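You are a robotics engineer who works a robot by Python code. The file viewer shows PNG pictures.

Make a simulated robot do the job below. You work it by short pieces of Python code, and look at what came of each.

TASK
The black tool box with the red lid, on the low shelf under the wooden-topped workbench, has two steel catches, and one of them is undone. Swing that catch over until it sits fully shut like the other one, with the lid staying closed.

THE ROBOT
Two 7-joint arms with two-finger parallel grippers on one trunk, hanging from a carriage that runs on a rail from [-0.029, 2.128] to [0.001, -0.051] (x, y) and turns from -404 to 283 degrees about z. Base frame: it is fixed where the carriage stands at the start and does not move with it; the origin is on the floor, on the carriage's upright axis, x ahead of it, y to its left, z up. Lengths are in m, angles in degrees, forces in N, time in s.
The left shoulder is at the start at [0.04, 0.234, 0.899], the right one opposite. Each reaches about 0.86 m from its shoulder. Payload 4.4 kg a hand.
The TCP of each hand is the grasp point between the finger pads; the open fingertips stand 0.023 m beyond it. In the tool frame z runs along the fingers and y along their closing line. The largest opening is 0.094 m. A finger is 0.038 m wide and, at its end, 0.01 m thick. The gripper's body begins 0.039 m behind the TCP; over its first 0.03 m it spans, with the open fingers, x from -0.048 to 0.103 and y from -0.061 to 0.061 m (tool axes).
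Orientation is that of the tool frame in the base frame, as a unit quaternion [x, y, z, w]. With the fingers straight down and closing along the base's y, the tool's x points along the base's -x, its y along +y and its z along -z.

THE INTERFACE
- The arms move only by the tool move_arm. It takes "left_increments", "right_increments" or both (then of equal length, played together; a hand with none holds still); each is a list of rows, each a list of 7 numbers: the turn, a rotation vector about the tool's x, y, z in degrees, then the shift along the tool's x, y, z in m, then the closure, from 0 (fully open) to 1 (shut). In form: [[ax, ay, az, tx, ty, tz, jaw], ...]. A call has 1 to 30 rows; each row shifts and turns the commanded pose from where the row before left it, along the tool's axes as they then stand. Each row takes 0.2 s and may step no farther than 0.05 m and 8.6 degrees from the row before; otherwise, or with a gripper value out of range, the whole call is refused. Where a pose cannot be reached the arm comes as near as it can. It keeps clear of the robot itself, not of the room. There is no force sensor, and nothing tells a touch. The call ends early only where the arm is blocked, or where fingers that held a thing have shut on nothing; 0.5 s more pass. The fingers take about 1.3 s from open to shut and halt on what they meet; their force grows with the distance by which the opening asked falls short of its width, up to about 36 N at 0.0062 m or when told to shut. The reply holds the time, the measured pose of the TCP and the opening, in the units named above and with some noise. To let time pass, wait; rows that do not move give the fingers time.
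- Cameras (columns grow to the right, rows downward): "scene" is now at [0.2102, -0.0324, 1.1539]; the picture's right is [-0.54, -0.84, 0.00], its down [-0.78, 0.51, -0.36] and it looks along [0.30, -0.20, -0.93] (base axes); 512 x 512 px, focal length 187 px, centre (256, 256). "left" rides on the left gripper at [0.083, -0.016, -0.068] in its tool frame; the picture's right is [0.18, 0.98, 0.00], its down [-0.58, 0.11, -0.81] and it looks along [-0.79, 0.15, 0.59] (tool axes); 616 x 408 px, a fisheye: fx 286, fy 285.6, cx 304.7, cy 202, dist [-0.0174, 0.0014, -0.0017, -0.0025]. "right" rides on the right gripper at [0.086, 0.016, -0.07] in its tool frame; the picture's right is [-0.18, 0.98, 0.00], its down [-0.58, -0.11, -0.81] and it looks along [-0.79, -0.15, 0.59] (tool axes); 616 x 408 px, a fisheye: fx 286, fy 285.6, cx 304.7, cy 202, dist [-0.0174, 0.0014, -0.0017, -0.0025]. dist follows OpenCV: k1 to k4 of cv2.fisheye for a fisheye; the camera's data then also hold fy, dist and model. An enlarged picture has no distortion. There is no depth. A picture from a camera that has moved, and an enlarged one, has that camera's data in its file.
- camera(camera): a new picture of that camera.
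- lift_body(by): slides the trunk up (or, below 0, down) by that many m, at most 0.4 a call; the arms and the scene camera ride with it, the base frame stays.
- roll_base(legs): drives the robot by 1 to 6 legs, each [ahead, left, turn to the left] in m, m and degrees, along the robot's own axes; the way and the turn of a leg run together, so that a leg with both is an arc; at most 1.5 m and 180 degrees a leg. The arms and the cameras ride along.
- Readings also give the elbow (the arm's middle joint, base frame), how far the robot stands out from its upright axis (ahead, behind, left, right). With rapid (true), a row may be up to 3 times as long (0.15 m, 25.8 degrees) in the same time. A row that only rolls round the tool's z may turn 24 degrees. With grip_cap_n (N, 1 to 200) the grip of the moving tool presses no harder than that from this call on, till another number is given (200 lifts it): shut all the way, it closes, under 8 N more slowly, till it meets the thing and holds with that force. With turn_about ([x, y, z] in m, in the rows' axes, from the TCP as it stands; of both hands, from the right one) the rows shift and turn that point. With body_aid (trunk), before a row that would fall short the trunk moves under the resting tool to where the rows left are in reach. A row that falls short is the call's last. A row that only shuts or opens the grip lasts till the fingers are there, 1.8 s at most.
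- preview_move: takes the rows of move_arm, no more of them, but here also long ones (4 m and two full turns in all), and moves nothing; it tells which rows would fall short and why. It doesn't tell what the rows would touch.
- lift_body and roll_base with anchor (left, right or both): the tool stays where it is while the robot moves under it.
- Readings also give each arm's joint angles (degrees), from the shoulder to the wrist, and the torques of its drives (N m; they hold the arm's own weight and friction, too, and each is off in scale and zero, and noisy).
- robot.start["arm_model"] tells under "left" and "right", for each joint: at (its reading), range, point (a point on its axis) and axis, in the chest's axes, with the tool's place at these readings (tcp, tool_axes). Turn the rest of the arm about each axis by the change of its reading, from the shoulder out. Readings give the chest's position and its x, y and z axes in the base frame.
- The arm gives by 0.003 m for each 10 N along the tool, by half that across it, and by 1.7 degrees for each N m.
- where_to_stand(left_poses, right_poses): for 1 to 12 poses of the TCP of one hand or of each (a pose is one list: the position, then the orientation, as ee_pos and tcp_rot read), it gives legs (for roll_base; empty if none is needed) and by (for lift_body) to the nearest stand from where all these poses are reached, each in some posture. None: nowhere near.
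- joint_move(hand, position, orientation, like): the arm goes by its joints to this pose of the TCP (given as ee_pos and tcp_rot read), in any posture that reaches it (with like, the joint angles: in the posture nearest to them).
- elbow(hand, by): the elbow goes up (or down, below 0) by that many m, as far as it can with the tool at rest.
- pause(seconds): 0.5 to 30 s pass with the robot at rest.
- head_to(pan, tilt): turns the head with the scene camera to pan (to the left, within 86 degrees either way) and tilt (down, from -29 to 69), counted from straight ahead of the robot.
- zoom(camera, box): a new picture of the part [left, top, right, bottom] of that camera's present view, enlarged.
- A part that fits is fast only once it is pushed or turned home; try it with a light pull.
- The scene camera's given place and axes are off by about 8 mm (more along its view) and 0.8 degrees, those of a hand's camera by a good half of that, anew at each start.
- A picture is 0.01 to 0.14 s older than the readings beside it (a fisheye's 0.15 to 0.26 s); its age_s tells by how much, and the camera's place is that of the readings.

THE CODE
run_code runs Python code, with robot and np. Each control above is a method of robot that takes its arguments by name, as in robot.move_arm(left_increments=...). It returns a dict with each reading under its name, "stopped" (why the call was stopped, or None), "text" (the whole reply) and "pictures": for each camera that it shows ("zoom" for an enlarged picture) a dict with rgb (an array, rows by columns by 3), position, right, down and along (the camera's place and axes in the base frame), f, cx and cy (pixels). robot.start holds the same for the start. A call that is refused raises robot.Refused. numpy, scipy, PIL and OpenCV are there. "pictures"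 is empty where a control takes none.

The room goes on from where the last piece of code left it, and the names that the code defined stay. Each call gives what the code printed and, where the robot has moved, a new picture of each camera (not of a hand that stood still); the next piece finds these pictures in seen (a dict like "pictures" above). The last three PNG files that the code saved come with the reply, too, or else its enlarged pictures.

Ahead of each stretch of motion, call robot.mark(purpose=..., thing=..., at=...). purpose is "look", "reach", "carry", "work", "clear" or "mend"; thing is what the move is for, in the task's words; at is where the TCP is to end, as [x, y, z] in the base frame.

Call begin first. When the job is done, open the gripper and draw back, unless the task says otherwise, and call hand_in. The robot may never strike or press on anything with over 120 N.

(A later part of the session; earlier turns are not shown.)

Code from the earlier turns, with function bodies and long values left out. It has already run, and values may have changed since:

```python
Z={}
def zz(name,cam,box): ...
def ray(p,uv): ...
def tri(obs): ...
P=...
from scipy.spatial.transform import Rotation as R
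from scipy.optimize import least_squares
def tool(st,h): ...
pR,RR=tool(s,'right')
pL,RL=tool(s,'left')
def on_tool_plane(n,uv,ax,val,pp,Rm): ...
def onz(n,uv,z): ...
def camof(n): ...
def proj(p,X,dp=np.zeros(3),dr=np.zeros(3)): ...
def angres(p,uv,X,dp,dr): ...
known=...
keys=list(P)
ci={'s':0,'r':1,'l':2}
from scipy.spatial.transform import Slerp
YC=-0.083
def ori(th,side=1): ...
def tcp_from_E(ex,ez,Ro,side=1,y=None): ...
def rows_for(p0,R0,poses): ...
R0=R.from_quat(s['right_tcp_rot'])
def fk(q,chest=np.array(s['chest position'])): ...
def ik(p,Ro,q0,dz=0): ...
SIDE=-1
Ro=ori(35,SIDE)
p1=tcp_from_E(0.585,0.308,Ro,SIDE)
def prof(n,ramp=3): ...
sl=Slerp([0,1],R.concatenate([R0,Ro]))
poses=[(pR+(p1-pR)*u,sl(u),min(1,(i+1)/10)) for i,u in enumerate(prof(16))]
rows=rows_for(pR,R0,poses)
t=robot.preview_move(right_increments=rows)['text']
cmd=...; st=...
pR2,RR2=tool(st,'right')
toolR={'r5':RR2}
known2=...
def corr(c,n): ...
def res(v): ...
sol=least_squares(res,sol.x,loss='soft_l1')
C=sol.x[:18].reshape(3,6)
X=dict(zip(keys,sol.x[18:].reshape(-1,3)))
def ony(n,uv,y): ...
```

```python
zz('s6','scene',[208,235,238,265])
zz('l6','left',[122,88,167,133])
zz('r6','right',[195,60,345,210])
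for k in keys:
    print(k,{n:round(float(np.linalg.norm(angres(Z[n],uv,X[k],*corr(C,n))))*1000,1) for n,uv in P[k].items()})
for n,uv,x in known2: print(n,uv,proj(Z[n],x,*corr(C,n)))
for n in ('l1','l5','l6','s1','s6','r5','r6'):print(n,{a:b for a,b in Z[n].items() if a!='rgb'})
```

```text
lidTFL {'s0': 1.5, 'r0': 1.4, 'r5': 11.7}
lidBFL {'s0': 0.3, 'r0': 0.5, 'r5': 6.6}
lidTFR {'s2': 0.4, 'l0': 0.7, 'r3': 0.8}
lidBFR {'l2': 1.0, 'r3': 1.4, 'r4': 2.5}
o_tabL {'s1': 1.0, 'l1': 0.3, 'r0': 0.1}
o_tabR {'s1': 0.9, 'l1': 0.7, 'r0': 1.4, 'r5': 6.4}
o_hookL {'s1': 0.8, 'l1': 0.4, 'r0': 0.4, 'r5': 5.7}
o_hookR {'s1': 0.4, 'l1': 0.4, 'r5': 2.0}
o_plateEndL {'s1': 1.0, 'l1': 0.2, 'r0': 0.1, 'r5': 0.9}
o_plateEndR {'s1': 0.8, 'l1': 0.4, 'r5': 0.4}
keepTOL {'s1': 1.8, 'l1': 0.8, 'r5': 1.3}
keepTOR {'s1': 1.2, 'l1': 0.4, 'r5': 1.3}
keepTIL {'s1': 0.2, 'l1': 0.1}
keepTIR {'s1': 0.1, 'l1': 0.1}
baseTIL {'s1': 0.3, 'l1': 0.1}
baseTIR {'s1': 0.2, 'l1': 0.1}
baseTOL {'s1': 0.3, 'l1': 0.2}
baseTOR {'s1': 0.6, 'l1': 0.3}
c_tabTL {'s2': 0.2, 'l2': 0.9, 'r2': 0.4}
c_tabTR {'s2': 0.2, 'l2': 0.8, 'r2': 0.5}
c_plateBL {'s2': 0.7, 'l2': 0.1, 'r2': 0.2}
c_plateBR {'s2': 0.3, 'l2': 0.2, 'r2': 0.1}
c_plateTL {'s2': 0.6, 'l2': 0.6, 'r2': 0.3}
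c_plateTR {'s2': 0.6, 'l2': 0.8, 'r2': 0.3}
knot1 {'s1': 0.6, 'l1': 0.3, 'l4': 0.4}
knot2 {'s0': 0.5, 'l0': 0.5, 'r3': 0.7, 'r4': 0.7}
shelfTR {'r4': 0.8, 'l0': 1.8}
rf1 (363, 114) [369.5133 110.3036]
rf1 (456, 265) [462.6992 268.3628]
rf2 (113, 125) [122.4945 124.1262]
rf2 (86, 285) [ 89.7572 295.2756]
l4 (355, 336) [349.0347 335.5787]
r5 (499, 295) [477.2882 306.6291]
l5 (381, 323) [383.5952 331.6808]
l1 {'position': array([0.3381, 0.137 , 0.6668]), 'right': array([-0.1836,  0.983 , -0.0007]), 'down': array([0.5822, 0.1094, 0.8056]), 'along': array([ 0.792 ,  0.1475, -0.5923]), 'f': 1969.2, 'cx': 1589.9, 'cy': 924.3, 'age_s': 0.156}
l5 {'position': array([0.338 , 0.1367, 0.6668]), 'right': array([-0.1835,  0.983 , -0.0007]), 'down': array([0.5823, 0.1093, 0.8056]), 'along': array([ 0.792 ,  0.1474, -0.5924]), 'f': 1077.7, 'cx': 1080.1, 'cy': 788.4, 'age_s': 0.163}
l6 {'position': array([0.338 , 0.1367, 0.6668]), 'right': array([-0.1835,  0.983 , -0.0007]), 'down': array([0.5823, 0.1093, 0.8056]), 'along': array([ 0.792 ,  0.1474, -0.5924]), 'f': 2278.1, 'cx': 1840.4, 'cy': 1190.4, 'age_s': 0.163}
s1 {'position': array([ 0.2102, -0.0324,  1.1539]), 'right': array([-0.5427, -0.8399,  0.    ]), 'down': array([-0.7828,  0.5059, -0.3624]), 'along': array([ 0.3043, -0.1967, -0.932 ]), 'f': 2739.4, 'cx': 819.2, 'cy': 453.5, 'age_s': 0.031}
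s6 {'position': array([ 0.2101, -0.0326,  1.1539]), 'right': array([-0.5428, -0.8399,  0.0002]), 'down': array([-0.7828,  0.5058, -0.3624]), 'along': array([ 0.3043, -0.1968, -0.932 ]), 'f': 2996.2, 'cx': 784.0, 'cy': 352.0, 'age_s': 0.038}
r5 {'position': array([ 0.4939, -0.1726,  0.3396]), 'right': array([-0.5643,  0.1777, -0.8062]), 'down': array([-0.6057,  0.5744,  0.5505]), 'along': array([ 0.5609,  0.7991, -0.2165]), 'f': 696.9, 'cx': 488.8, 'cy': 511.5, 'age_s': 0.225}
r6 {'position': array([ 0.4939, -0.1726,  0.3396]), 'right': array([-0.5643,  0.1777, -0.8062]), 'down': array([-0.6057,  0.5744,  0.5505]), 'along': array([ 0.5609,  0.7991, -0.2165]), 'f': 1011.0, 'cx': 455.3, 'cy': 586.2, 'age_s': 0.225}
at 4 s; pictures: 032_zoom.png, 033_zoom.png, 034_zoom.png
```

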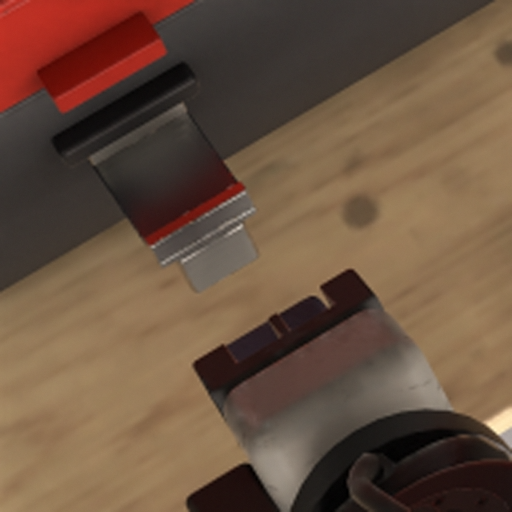

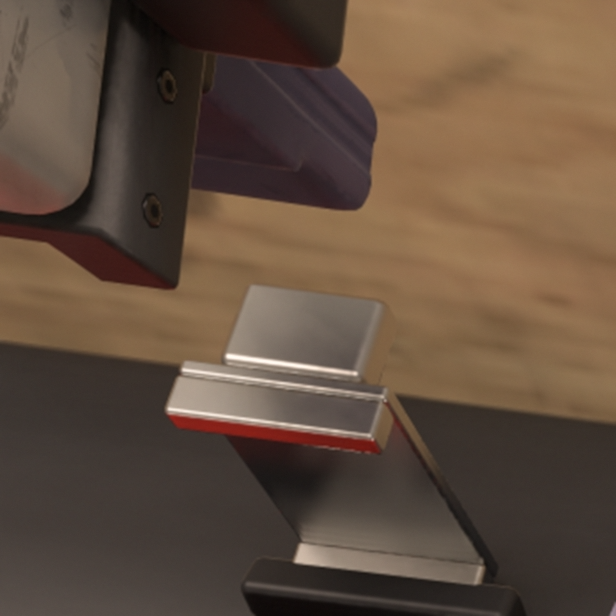

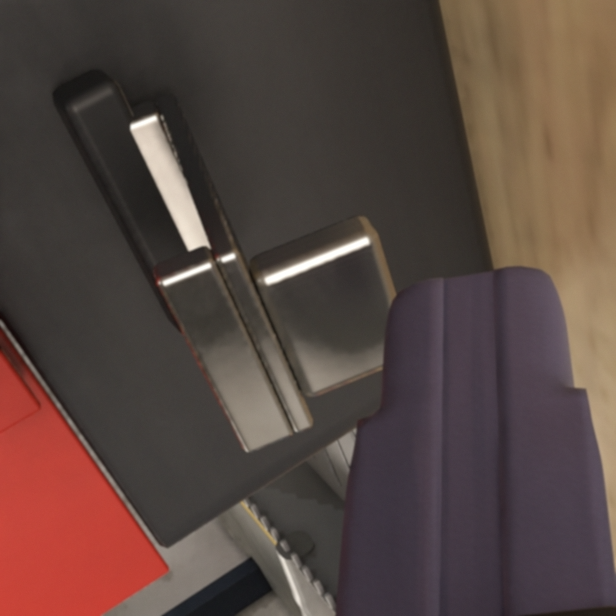

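```python
for uv in [(444,279),(493,270),(396,296),(548,273),(380,410),(360,422),(573,387),(587,390),(443,600),(506,600)]:print(uv,on_tool_plane('r6',uv,0,0.019,pR2,RR2))
toolR['r6']=RR2
def res2(v):
    c=v[:18].reshape(3,6);X=v[18:-3].reshape(-1,3);r=[];off,hw,tz=v[-3:]
    for i,k in enumerate(keys):
        for n,uv in P[k].items(): r+=list(angres(Z[n],uv,X[i],*corr(c,n))/(0.005 if n=='r5' else 0.0012))
    kn=[('rf1',(363,114),pR+RR@np.array([hw,-0.047,tz])),('rf1',(456,265),pR+RR@np.array([-hw,-0.047,tz])),
       ('rf2',(113,125),pR+RR@np.array([hw,0.047,tz])),('rf2',(86,285),pR+RR@np.array([-hw,0.047,tz])),
       ('l4',(355,336),pL+RL@np.array([hw,-0.047,tz])),('r6',(469,274),pR2+RR2@np.array([hw,off,tz])),('l6',(376,142),pR2+RR2@np.array([-hw,off,tz]))]
    for n,uv,x in kn: r+=list(angres(Z[n],uv,x,*corr(c,n))/(0.004 if n=='l6' else 0.006))
    for j,(a,b) in enumerate([(0.006,0.6),(0.004,0.35),(0.004,0.35)]):
        r+=list(c[j,:3]/a)+list(c[j,3:]/np.radians(b))
    r+=[off/0.005,(hw-0.019)/0.0005,(tz-0.023)/0.0005]
    g=lambda k:X[keys.index(k)]
    for a,b in [('lidTFL','lidTFR'),('lidBFL','lidBFR'),('knot1','shelfTR'),('knot2','shelfTR')]: r.append((g(a)[2]-g(b)[2])/0.0007)
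    for a,b in [('lidTFL','lidBFL'),('lidTFR','lidBFR')]: r+=list((g(a)[:2]-g(b)[:2])/0.0005)
    return np.array(r)
sol2=least_squares(res2,np.r_[sol.x,0.003,0.019,0.023],loss='soft_l1')
C=sol2.x[:18].reshape(3,6);X=dict(zip(keys,sol2.x[18:-3].reshape(-1,3)))
print(sol2.cost,C[:,:3],np.degrees(C[:,3:]),sol2.x[-3:])
for k in keys:print(k,X[k])
print('knuckle',ony('r5',(265,190),-0.098),ony('r5',(286,186),-0.098))
```

```text
(444, 279) [0.019  0.0038 0.024 ]
(493, 270) [0.019  0.0094 0.0242]
(396, 296) [ 0.019  -0.0017  0.0223]
(548, 273) [0.019  0.0154 0.0222]
(380, 410) [ 0.019  -0.0027  0.0043]
(360, 422) [ 0.019  -0.0047  0.0029]
(573, 387) [0.019  0.0169 0.0038]
(587, 390) [0.019  0.0182 0.0031]
(443, 600) [ 0.019   0.004  -0.0203]
(506, 600) [ 0.019   0.0095 -0.021 ]
29.224238713603008 [[ 0.0051 -0.0006 -0.0024]
 [-0.002  -0.0014  0.0044]
 [-0.0082 -0.0012  0.0052]] [[ 0.1241  0.0923 -0.1214]
 [-0.2642  0.6594  0.0763]
 [ 0.5863  0.6843  0.5586]] [0.0048 0.0187 0.0236]
lidTFL [ 0.6682 -0.0014  0.3931]
lidBFL [ 0.6681 -0.0013  0.3435]
lidTFR [ 0.6761 -0.3618  0.3935]
lidBFR [ 0.6757 -0.3621  0.3434]
o_tabL [ 0.6076 -0.0715  0.2947]
o_tabR [ 0.6086 -0.0939  0.2943]
o_hookL [ 0.6159 -0.0655  0.3231]
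o_hookR [ 0.6156 -0.0986  0.3235]
o_plateEndL [ 0.6115 -0.0657  0.3139]
o_plateEndR [ 0.6125 -0.0985  0.3143]
keepTOL [ 0.655  -0.0632  0.3551]
keepTOR [ 0.6552 -0.0982  0.3559]
keepTIL [ 0.6679 -0.0633  0.3545]
keepTIR [ 0.669  -0.099   0.3547]
baseTIL [ 0.6666 -0.0579  0.3159]
baseTIR [ 0.6688 -0.1049  0.3154]
baseTOL [ 0.6592 -0.0581  0.3156]
baseTOR [ 0.6611 -0.1046  0.3158]
c_tabTL [ 0.6389 -0.2716  0.3596]
c_tabTR [ 0.6386 -0.294   0.36  ]
c_plateBL [ 0.656  -0.2658  0.3085]
c_plateBR [ 0.6565 -0.2995  0.3085]
c_plateTL [ 0.6568 -0.2657  0.3608]
c_plateTR [ 0.6573 -0.2993  0.3606]
knot1 [ 0.6297 -0.1339  0.2392]
knot2 [ 0.6531 -0.2047  0.2393]
shelfTR [ 0.548  -0.4118  0.2391]
knuckle [ 0.6599 -0.098   0.3086] [ 0.657  -0.098   0.3043]
at 4 s; pictures: none, as the robot has not moved
```

```python
H=np.array([0.661,0.312]);t=np.radians(35);nn=np.array([np.sin(t),np.cos(t)]);dd=np.array([np.cos(t),-np.sin(t)])
def E_of(phi,L=0.016):
    a=np.radians(phi);M=np.array([[np.cos(a),-np.sin(a)],[np.sin(a),np.cos(a)]])
    return H+M@np.array([-0.0265,0.045])-0.002*nn+L*dd
def tcpE(e): return np.array([e[0],YC,e[1]])-Ro.apply([0,-0.004,0.023])
Es=[(0.587,0.300),(0.596,0.293),(0.606,0.286),(0.615,0.280),(0.621,0.278),(0.6235,0.281)]+[E_of(a) for a in (78,71,64,57,50,43,36,30,24,19,15)]
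poses=[(tcpE(e),Ro,1) for e in Es]
rows=rows_for(*cmd,poses)
t_=robot.preview_move(right_increments=rows)['text'];print(t_,np.array(Es))
if 'every row' in t_:
    robot.mark(purpose='work',thing='the undone steel catch of the tool box',at=[float(v) for v in poses[-1][0]])
    st=robot.move_arm(right_increments=rows);print(st['text']);cmd=(poses[-1][0],Ro);print(cmd[0])
    zz('r7','right',[190,20,420,250]);zz('l7','left',[100,90,190,180]);zz('s7','scene',[195,200,265,270])
```

```text
every row is in reach [[0.587  0.3   ]
 [0.596  0.293 ]
 [0.606  0.286 ]
 [0.615  0.28  ]
 [0.621  0.278 ]
 [0.6235 0.281 ]
 [0.6234 0.2846]
 [0.6218 0.2908]
 [0.6209 0.2971]
 [0.6208 0.3035]
 [0.6215 0.3098]
 [0.6229 0.316 ]
 [0.6251 0.322 ]
 [0.6275 0.3269]
 [0.6304 0.3315]
 [0.6333 0.3351]
 [0.6357 0.3378]]
time_s: 7.4
left_ee_pos: [0.4218, 0.1517, 0.6003]
left_tcp_rot: [0.0, 1.0, 0.0, 0.001]
left_gripper_width: 0.094
left_joint angles: [36.0, 30.6, -46.5, 118.5, 51.7, -115.2, 61.0]
left_joint torques: [17.3, 2.98, 5.55, 4.55, 0.13, 0.03, -0.05]
left_elbow: [0.253, 0.4067, 0.6408]
right_ee_pos: [0.6143, -0.0846, 0.3468]
right_tcp_rot: [0.63, -0.625, 0.324, -0.329]
right_gripper_width: 0.0001
right_joint angles: [36.8, 10.6, -73.1, 53.4, -22.6, -39.6, 0.4]
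right_joint torques: [13.03, -2.44, 6.41, 4.49, -0.4, -0.01, -0.14]
right_elbow: [0.2713, -0.2739, 0.6041]
right joints allow a turn about the tool's z of: [160.0, -220.0]
trunk travel left (down, up): [-0.036, 0.734]
robot x, y, heading: [-0.0033, -0.0027, -0.1]
stands out: [0.639, 0.094, 0.485, 0.355]
chest position: [0.0003, 0.0005, 0.8981]
chest axes: [[1.0, 0.0, 0.0001], [0.0, 1.0, 0.0001], [-0.0001, -0.0001, 1.0]]
head pan, tilt: [-32.9, 68.8]
[ 0.6146 -0.0834  0.3477]
at 7 s; pictures: scene, right, 037_zoom.png, 038_zoom.png, 039_zoom.png
```

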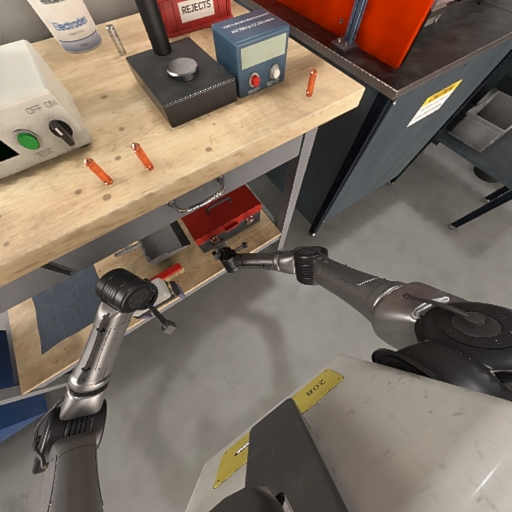

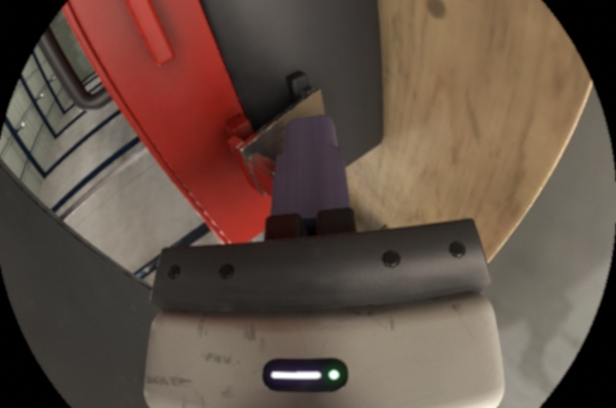

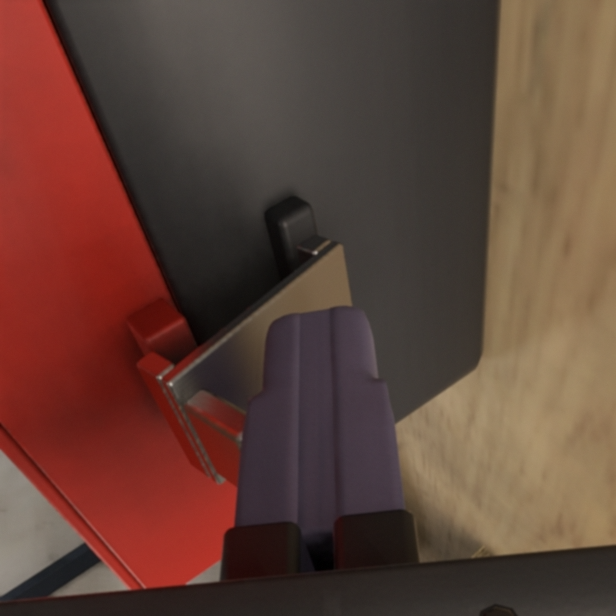

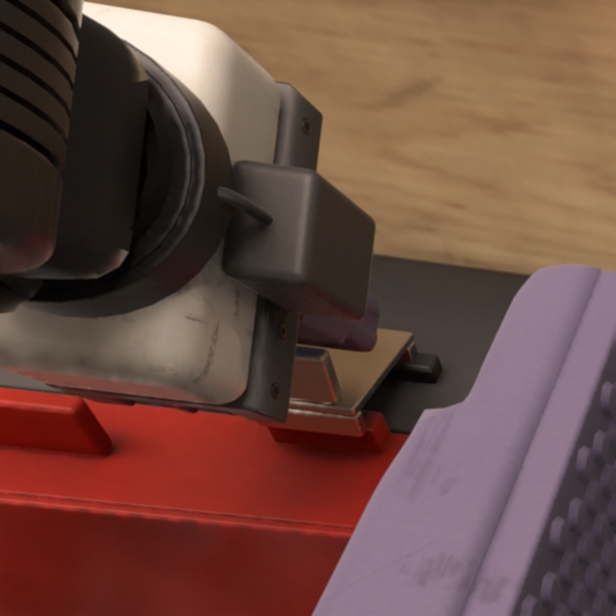

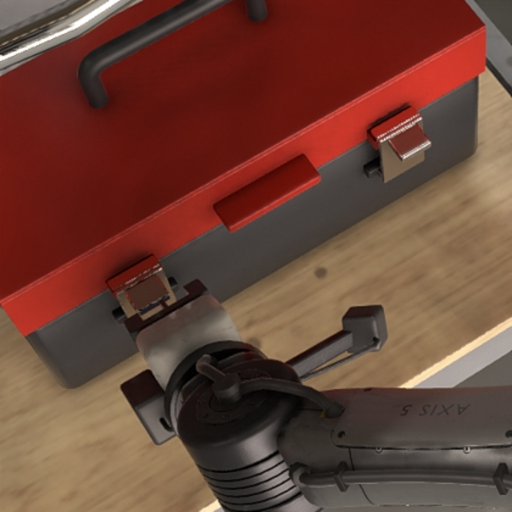

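```python
p3,R3=tool(st,'right');toolR['r7']=R3
a=ony('r7',(341,243),-0.0988);b=ony('r7',(168,384),-0.0988)
print(a,b,np.degrees(np.arctan2(a[0]-b[0],b[2]-a[2])),np.linalg.norm(a-b))
print('hook tip',ony('r7',(138,364),-0.0988),ony('r7',(152,352),-0.0988),'keeper',ony('r7',(128,319),-0.0995),ony('r7',(147,340),-0.0995),ony('r7',(185,318),-0.0995))
print('tab tip',ony('r7',(238,439),-0.094),'finger',ony('r7',(271,322),-0.1035),ony('r7',(250,400),-0.1035))
print(E_of(0),E_of(5),E_of(10))
```

```text
[ 0.6541 -0.0988  0.3098] [ 0.6423 -0.0988  0.3609] 12.97907319654592 0.052396974152692566
hook tip [ 0.6525 -0.0988  0.3628] [ 0.6537 -0.0988  0.359 ] keeper [ 0.6672 -0.0995  0.3582] [ 0.6571 -0.0995  0.3582] [ 0.6573 -0.0995  0.3488]
tab tip [ 0.6245 -0.094   0.3567] finger [ 0.6367 -0.1035  0.3387] [ 0.6216 -0.1035  0.3528]
[0.6465 0.3462] [0.6426 0.3437] [0.639  0.3409]
at 7 s; pictures: none, as the robot has not moved
```

```python
Es=[(0.639,0.340),(0.643,0.342),(0.6465,0.3432),(0.6495,0.344),(0.652,0.3443)]
poses=[(tcpE(e),Ro,1) for e in Es]
robot.mark(purpose='work',thing='the undone steel catch of the tool box',at=[float(v) for v in poses[-1][0]])
st=robot.move_arm(right_increments=rows_for(*cmd,poses));print(st['text']);cmd=(poses[-1][0],Ro);print(cmd[0])
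zz('r8','right',[210,60,380,230]);zz('l8','left',[100,90,190,180]);zz('s8','scene',[195,200,265,270])
```

```text
time_s: 8.8
left_ee_pos: [0.4216, 0.1532, 0.5999]
left_tcp_rot: [0.0, 1.0, 0.0, 0.001]
left_gripper_width: 0.094
left_joint angles: [36.0, 30.6, -46.5, 118.5, 51.7, -115.2, 61.0]
left_joint torques: [17.52, 2.86, 5.51, 4.49, 0.12, 0.07, -0.05]
left_elbow: [0.2521, 0.4072, 0.6409]
right_ee_pos: [0.6298, -0.0829, 0.3521]
right_tcp_rot: [0.631, -0.624, 0.324, -0.328]
right_gripper_width: 0.0001
right_joint angles: [38.4, 9.3, -72.8, 50.3, -21.3, -37.9, -0.7]
right_joint torques: [16.74, -2.77, 8.21, 4.68, -0.99, -0.33, -0.12]
right_elbow: [0.2799, -0.2679, 0.6086]
right joints allow a turn about the tool's z of: [160.0, -220.0]
trunk travel left (down, up): [-0.036, 0.734]
robot x, y, heading: [-0.0033, -0.0027, -0.1]
stands out: [0.654, 0.094, 0.486, 0.346]
chest position: [-0.0002, 0.0002, 0.8972]
chest axes: [[1.0, 0.0001, -0.0004], [-0.0001, 1.0, 0.0004], [0.0004, -0.0004, 1.0]]
head pan, tilt: [-32.9, 68.8]
[ 0.6309 -0.0834  0.3542]
at 9 s; pictures: scene, right, 042_zoom.png, 043_zoom.png, 044_zoom.png
```

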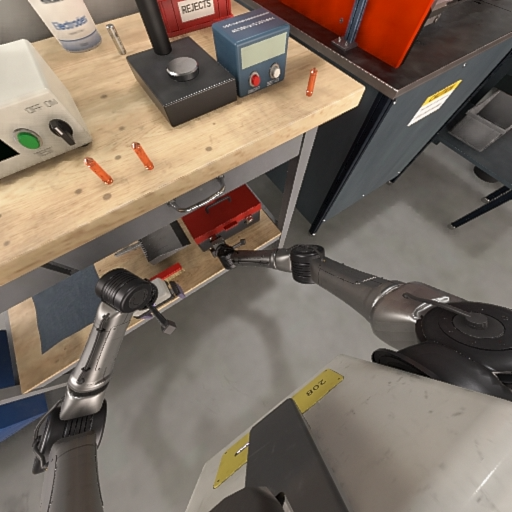

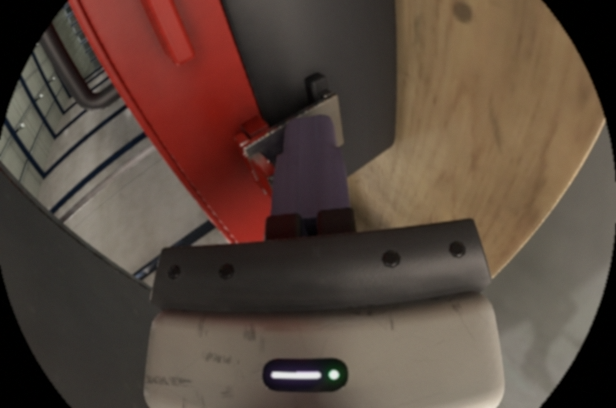

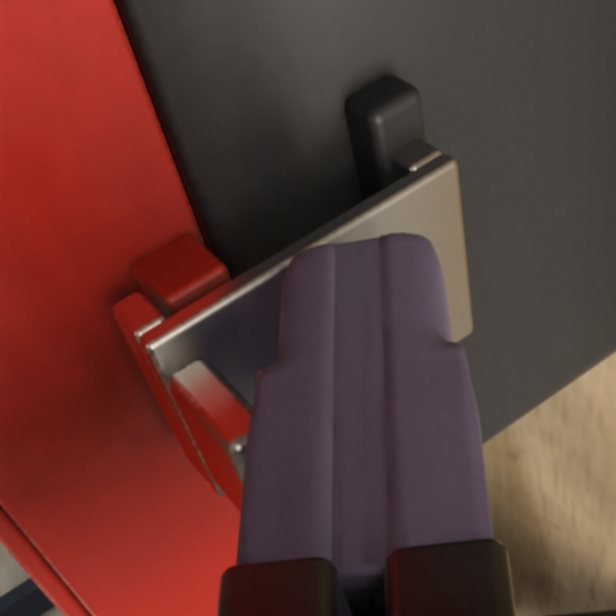

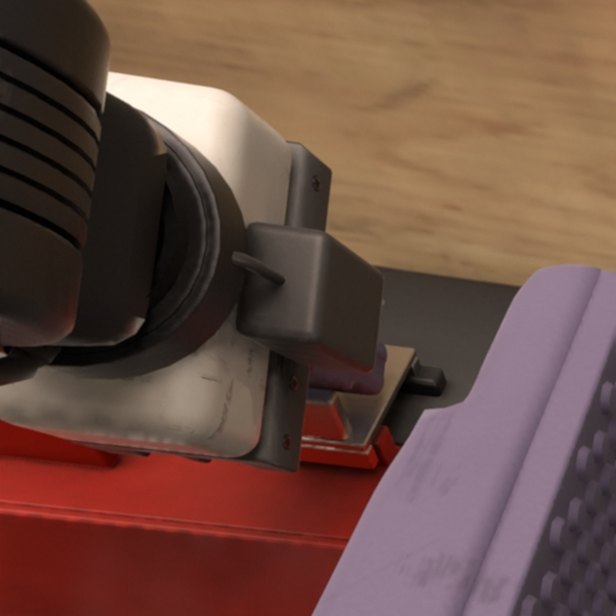

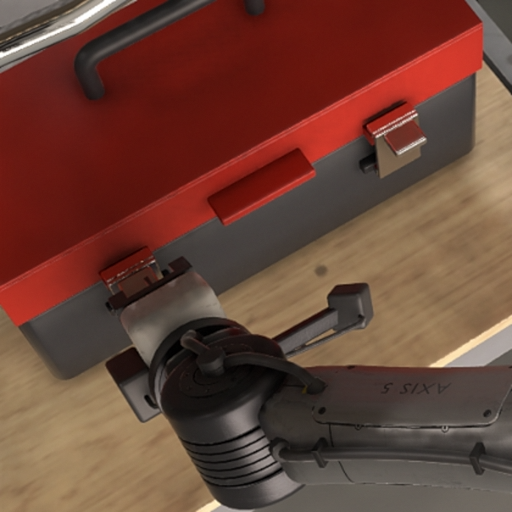

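```python
p4,R4=tool(st,'right');toolR['r8']=R4
for y in (-0.0988,-0.098):
    a=ony('r8',(456,160),y);b=ony('r8',(150,350),y)
    print(a,b,np.degrees(np.arctan2(a[0]-b[0],b[2]-a[2])),np.linalg.norm(a-b))
print('hook tip',ony('r8',(113,306),-0.0988),ony('r8',(137,292),-0.0988),'keeper',ony('r8',(132,266),-0.0995),ony('r8',(167,304),-0.0995),ony('r8',(226,268),-0.0995),ony('r8',(187,233),-0.0995))
print('base r8',ony('r8',(346,100),-0.1045),'base r7',ony('r7',(265,212),-0.1045))
zz('r9','right',[225,60,355,190]);zz('l9','left',[125,130,175,180]);zz('l10','left',[35,115,85,165])
```

```text
[ 0.6535 -0.0988  0.3159] [ 0.6518 -0.0988  0.3661] 1.870619279011944 0.05019824361110893
[ 0.6545 -0.098   0.3152] [ 0.6528 -0.098   0.3659] 1.8706192790119107 0.05074782486538453
hook tip [ 0.6634 -0.0988  0.3659] [ 0.6634 -0.0988  0.3622] keeper [ 0.668  -0.0995  0.3604] [ 0.6571 -0.0995  0.3605] [ 0.6574 -0.0995  0.3513] [ 0.6684 -0.0995  0.3513]
base r8 [ 0.6699 -0.1045  0.322 ] base r7 [ 0.6703 -0.1045  0.3186]
at 9 s; pictures: 046_zoom.png, 047_zoom.png, 048_zoom.png
```

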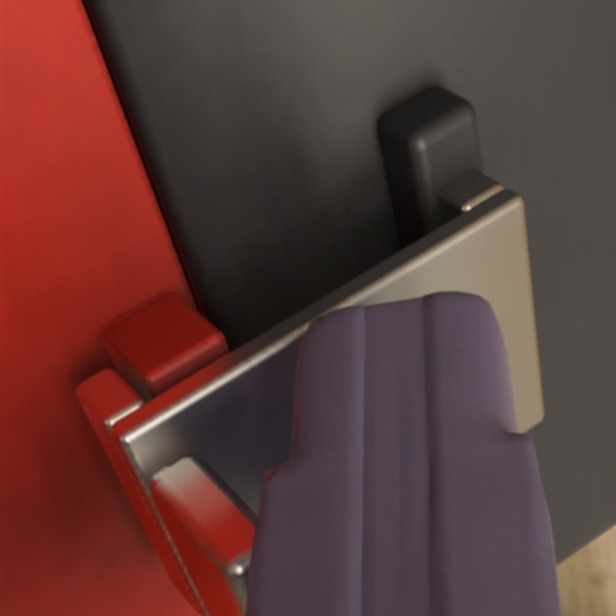

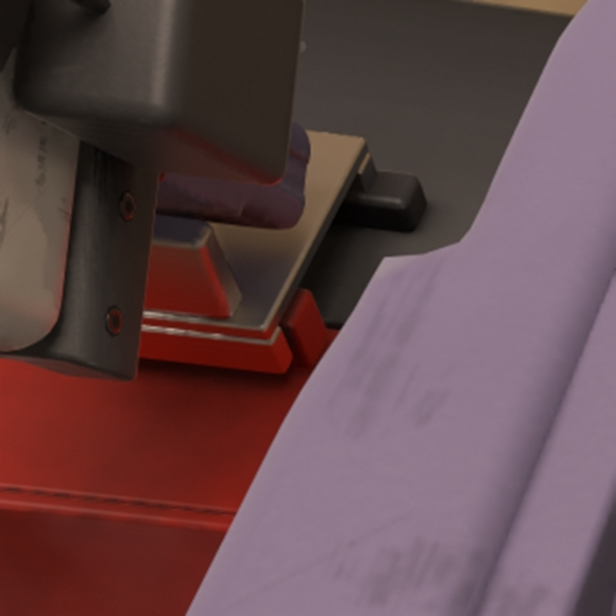

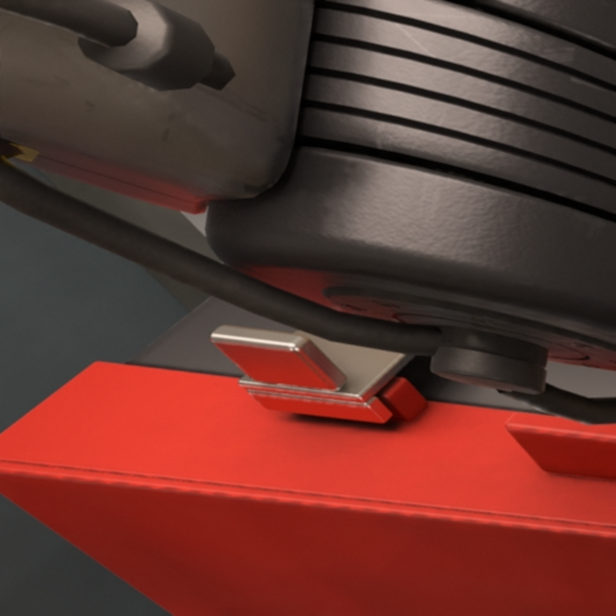

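```python
from scipy.ndimage import map_coordinates,gaussian_filter
def edge(n,a,b,w=5):
    im=gaussian_filter(Z[n]['rgb'].astype(float),(1,1,0));a=np.array(a,float);b=np.array(b,float)
    d=(b-a)/np.linalg.norm(b-a);m=np.array([-d[1],d[0]]);ts=np.arange(-w,w+.01,.2);pts=[]
    for u in np.linspace(0,1,40):
        c=a+(b-a)*u;q=c+ts[:,None]*m
        pr=np.array([map_coordinates(im[...,k],[q[:,1],q[:,0]],order=2,mode='nearest') for k in range(3)])
        g=np.linalg.norm(np.gradient(pr,axis=1),axis=0);pts.append(q[np.argmax(g)])
    pts=np.array(pts);c=pts.mean(0);v=np.linalg.svd(pts-c)[2][0]
    d1=ray(Z[n],c-50*v)[1];d2=ray(Z[n],c+50*v)[1];nn_=np.cross(d1,d2);nn_/=np.linalg.norm(nn_)
    return R.from_rotvec(corr(C,n)[1]).apply(nn_),np.std((pts-c)@np.array([-v[1],v[0]]))
def ang(m,yb):
    d=np.cross(m,yb);d*=np.sign(d[2]);return np.degrees(np.arctan2(-d[0],d[2]))
m1,e1=edge('r7',(56,10),(165,285));m2,e2=edge('r7',(498,10),(483,330));yb7=np.cross(m1,m2);yb7/=yb7[1];print(yb7,e1,e2)
m,e=edge('r7',(402,419),(470,372));print('box before',ang(m,yb7),e)
m,e=edge('r8',(490,439),(610,353));print('box now',ang(m,yb7),e)
m,e=edge('r9',(490,196),(235,349));print('plate inner edge',ang(m,yb7),e) if toolR.setdefault('r9',R4) is not None else 0
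m,e=edge('r9',(490,196),(235,349));print('plate inner edge',ang(m,yb7),e)
zz('r10','right',[190,20,420,250]);toolR['r10']=R4
zz('s9','scene',[200,220,235,255]);zz('s10','scene',[232,200,267,235])
```

```text
[-0.0668  1.      0.055 ] 3.2955035642981545 0.23265400702647987
box before 3.246267857717289 0.09093872851016015
box now 2.913307188462606 0.0964675864062549
plate inner edge 4.310035993960868 0.8221003585518086
plate inner edge 5.670528516010297 0.8221003585518086
at 9 s; pictures: 049_zoom.png, 050_zoom.png, 051_zoom.png
```

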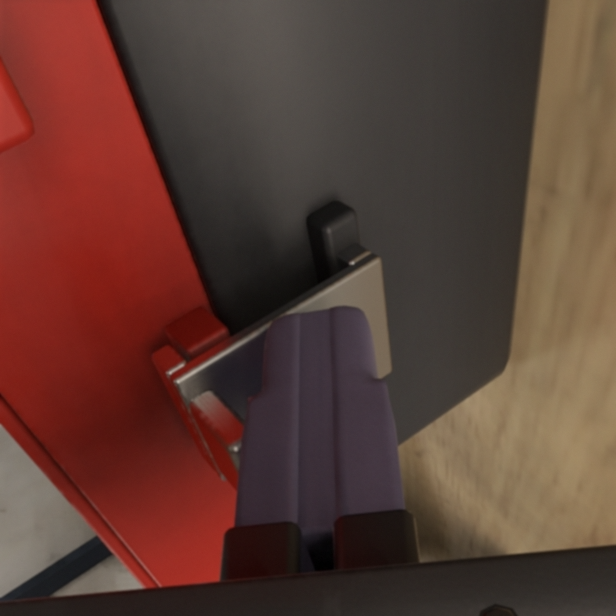

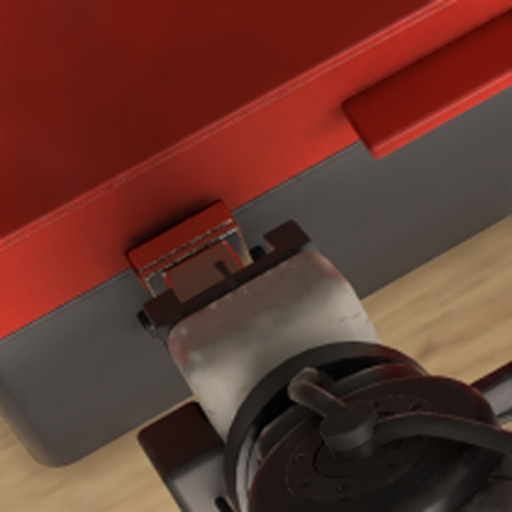

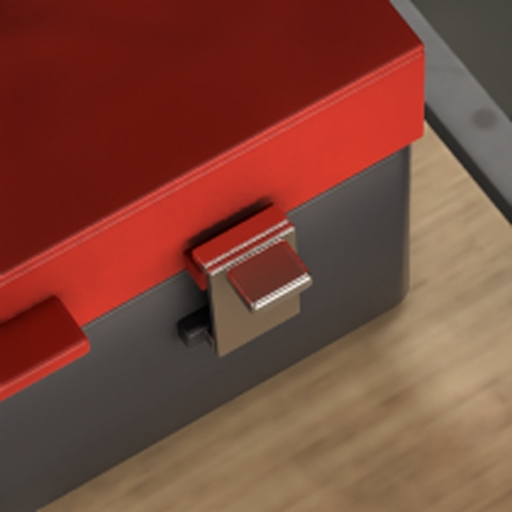

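```python
def onzc(n,uv,z):
    o,d=ray(Z[n],uv);dp,dr=corr(C,n);o=o+dp;d=R.from_rotvec(dr).apply(d);return o+d*(z-o[2])/d[2]
def edgepts(n,a,b,w=3):
    im=gaussian_filter(Z[n]['rgb'].astype(float),(1,1,0));a=np.array(a,float);b=np.array(b,float)
    d=(b-a)/np.linalg.norm(b-a);m=np.array([-d[1],d[0]]);ts=np.arange(-w,w+.01,.1);pts=[]
    for u in np.linspace(0,1,30):
        c=a+(b-a)*u;q=c+ts[:,None]*m
        pr=map_coordinates(im[...,0],[q[:,1],q[:,0]],order=3,mode='nearest')
        pts.append(q[np.argmax(abs(np.gradient(pr)))])
    return np.array(pts)
def lin(n,a,b,z,w=3): return np.array([onzc(n,q,z) for q in edgepts(n,a,b,w)])
Lb=np.r_[lin('s9',(5,335),(120,274),0.3435,4),lin('s9',(240,207),(350,146),0.3435,4),lin('s10',(92,323),(180,275),0.3435,4),lin('s10',(298,211),(405,148),0.3435,4)]
pf=np.polyfit(Lb[:,1],Lb[:,0],1);print('lid lower edge now',pf,np.std(np.polyval(pf,Lb[:,1])-Lb[:,0]))
L0=np.r_[lin('s1',(5,291),(135,215),0.3435,4),lin('s1',(252,149),(365,85),0.3435,4),lin('s2',(100,334),(190,284),0.3435,4),lin('s2',(302,218),(385,170),0.3435,4)]
pf0=np.polyfit(L0[:,1],L0[:,0],1);print('before',pf0)
for n,a,b in [('s9',(137,246),(213,203)),('s10',(198,246),(268,207))]:
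    h=lin(n,a,b,0.3605);print(n,h.mean(0),np.mean(np.polyval(pf,h[:,1])-h[:,0]))
for n,a,b,yb in [('r7',(402,419),(470,372),[pf0[0],1,0]),('r10',(404,441),(495,378),[pf[0],1,0]),('r9',(490,196),(235,349),[pf[0],1,0]),('r9',(505,205),(345,303),[pf[0],1,0])]:
    m,e=edge(n,a,b);print(n,ang(m,np.array(yb)),e)
print(ony('r10',(307,217),-0.1025),ony('r7',(265,212),-0.1045))
```

```text
lid lower edge now [-0.003   0.6761] 9.36688356067697e-05
before [-0.0198  0.6682]
s9 [ 0.6714 -0.08    0.3605] 0.0049797478445012255
s10 [ 0.672  -0.2808  0.3605] 0.004955492815467995
r7 0.758978833931754 0.09093872851016015
r10 0.7065313645351105 0.09570297786343272
r9 1.1378106799975787 0.8221003585518086
r9 1.7441304493213505 1.52786737847336
[ 0.6733 -0.1025  0.3201] [ 0.6703 -0.1045  0.3186]
at 9 s; pictures: none, as the robot has not moved
```

```python
Es=[(0.649,0.3425,1),(0.642,0.3405,1),(0.630,0.339,1),(0.613,0.340,1),(0.593,0.343,1),(0.573,0.348,0.8),(0.555,0.354,0.6),(0.541,0.360,0.4),(0.531,0.365,0.2),(0.526,0.368,0.0),(0.524,0.369,0.0)]
poses=[(tcpE(e),Ro,e[2]) for e in Es]
rows=rows_for(*cmd,poses)
t_=robot.preview_move(right_increments=rows)['text'];print(t_)
if 'every row' in t_:
    robot.mark(purpose='clear',thing='the steel catch of the tool box',at=[float(v) for v in poses[-1][0]])
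    st=robot.move_arm(right_increments=rows);print(st['text']);cmd=(poses[-1][0],Ro)
    zz('s11','scene',[200,220,235,255]);zz('s12','scene',[232,200,267,235]);zz('l11','left',[30,80,170,200])
```

```text
every row is in reach
time_s: 11.3
left_ee_pos: [0.4217, 0.1525, 0.6003]
left_tcp_rot: [0.0, 1.0, 0.0, 0.001]
left_gripper_width: 0.094
left_joint angles: [36.0, 30.6, -46.5, 118.5, 51.6, -115.1, 61.0]
left_joint torques: [17.54, 2.9, 5.47, 4.56, 0.12, 0.05, -0.05]
left_elbow: [0.2521, 0.4072, 0.6409]
right_ee_pos: [0.5037, -0.0849, 0.3788]
right_tcp_rot: [0.631, -0.623, 0.324, -0.329]
right_gripper_width: 0.0941
right_joint angles: [27.5, 22.5, -74.1, 84.9, -24.1, -57.6, -2.9]
right_joint torques: [9.21, -0.99, 7.0, 6.34, -0.65, 0.01, -0.15]
right_elbow: [0.2146, -0.3497, 0.5862]
right joints allow a turn about the tool's z of: [180.0, -220.0]
trunk travel left (down, up): [-0.036, 0.734]
robot x, y, heading: [-0.0033, -0.0027, -0.1]
stands out: [0.556, 0.094, 0.486, 0.428]
chest position: [-0.0013, -0.0, 0.8988]
chest axes: [[1.0, 0.0, 0.0], [0.0, 1.0, 0.0], [0.0, 0.0, 1.0]]
head pan, tilt: [-32.9, 68.8]
at 11 s; pictures: scene, right, 054_zoom.png, 055_zoom.png, 056_zoom.png
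```

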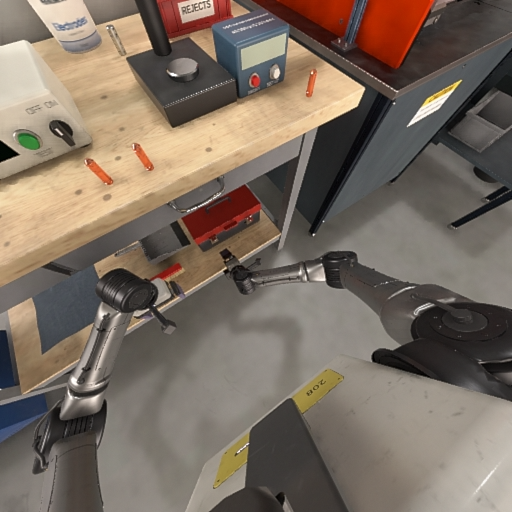

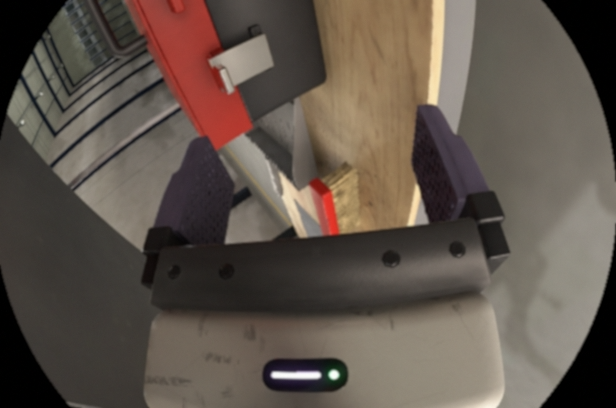

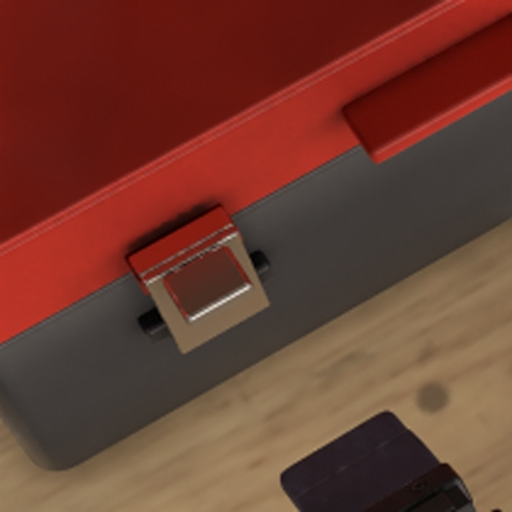

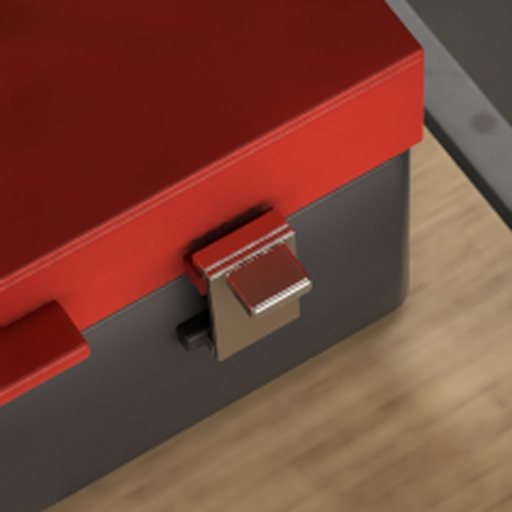

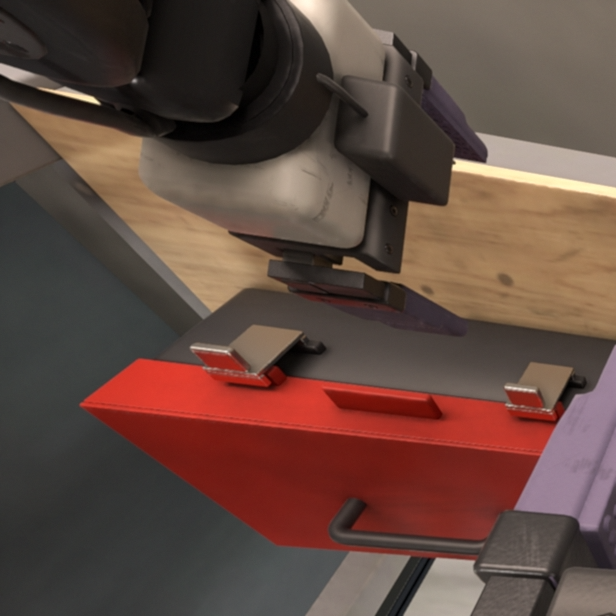

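```python
Lb=np.r_[lin('s11',(5,340),(120,279),0.3435,4),lin('s11',(240,212),(350,151),0.3435,4),lin('s12',(92,327),(180,279),0.3435,4),lin('s12',(298,215),(405,152),0.3435,4)]
pf=np.polyfit(Lb[:,1],Lb[:,0],1);print(pf,np.std(np.polyval(pf,Lb[:,1])-Lb[:,0]),'shift',np.polyval(pf-pf0,[0,-0.18,-0.36]))
for n,a,b in [('s11',(137,251),(213,208)),('s12',(198,250),(268,211))]:
    h=lin(n,a,b,0.3605);print(n,np.mean(np.polyval(pf,h[:,1])-h[:,0]))
zz('r12','right',[190,10,290,110])
```

```text
[-0.0038  0.6758] 9.061377731369408e-05 shift [0.0075 0.0047 0.0018]
s11 0.005003074550519871
s12 0.004958747248744599
at 11 s; pictures: 058_zoom.png
```

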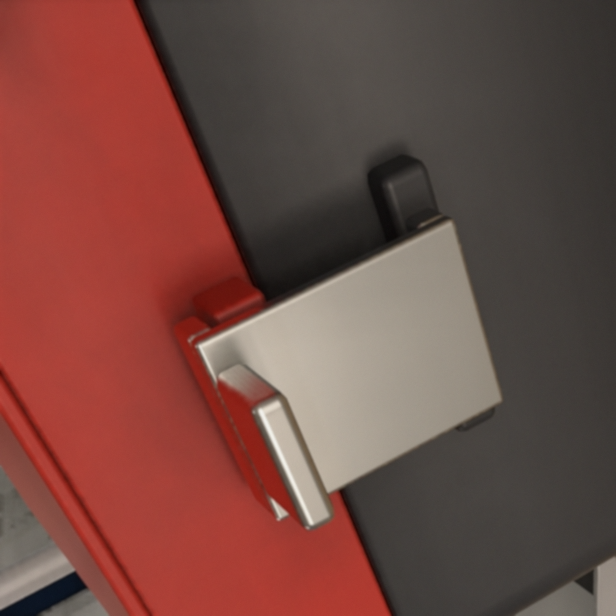

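Request:
hand_in()

```text
Handed in.
```

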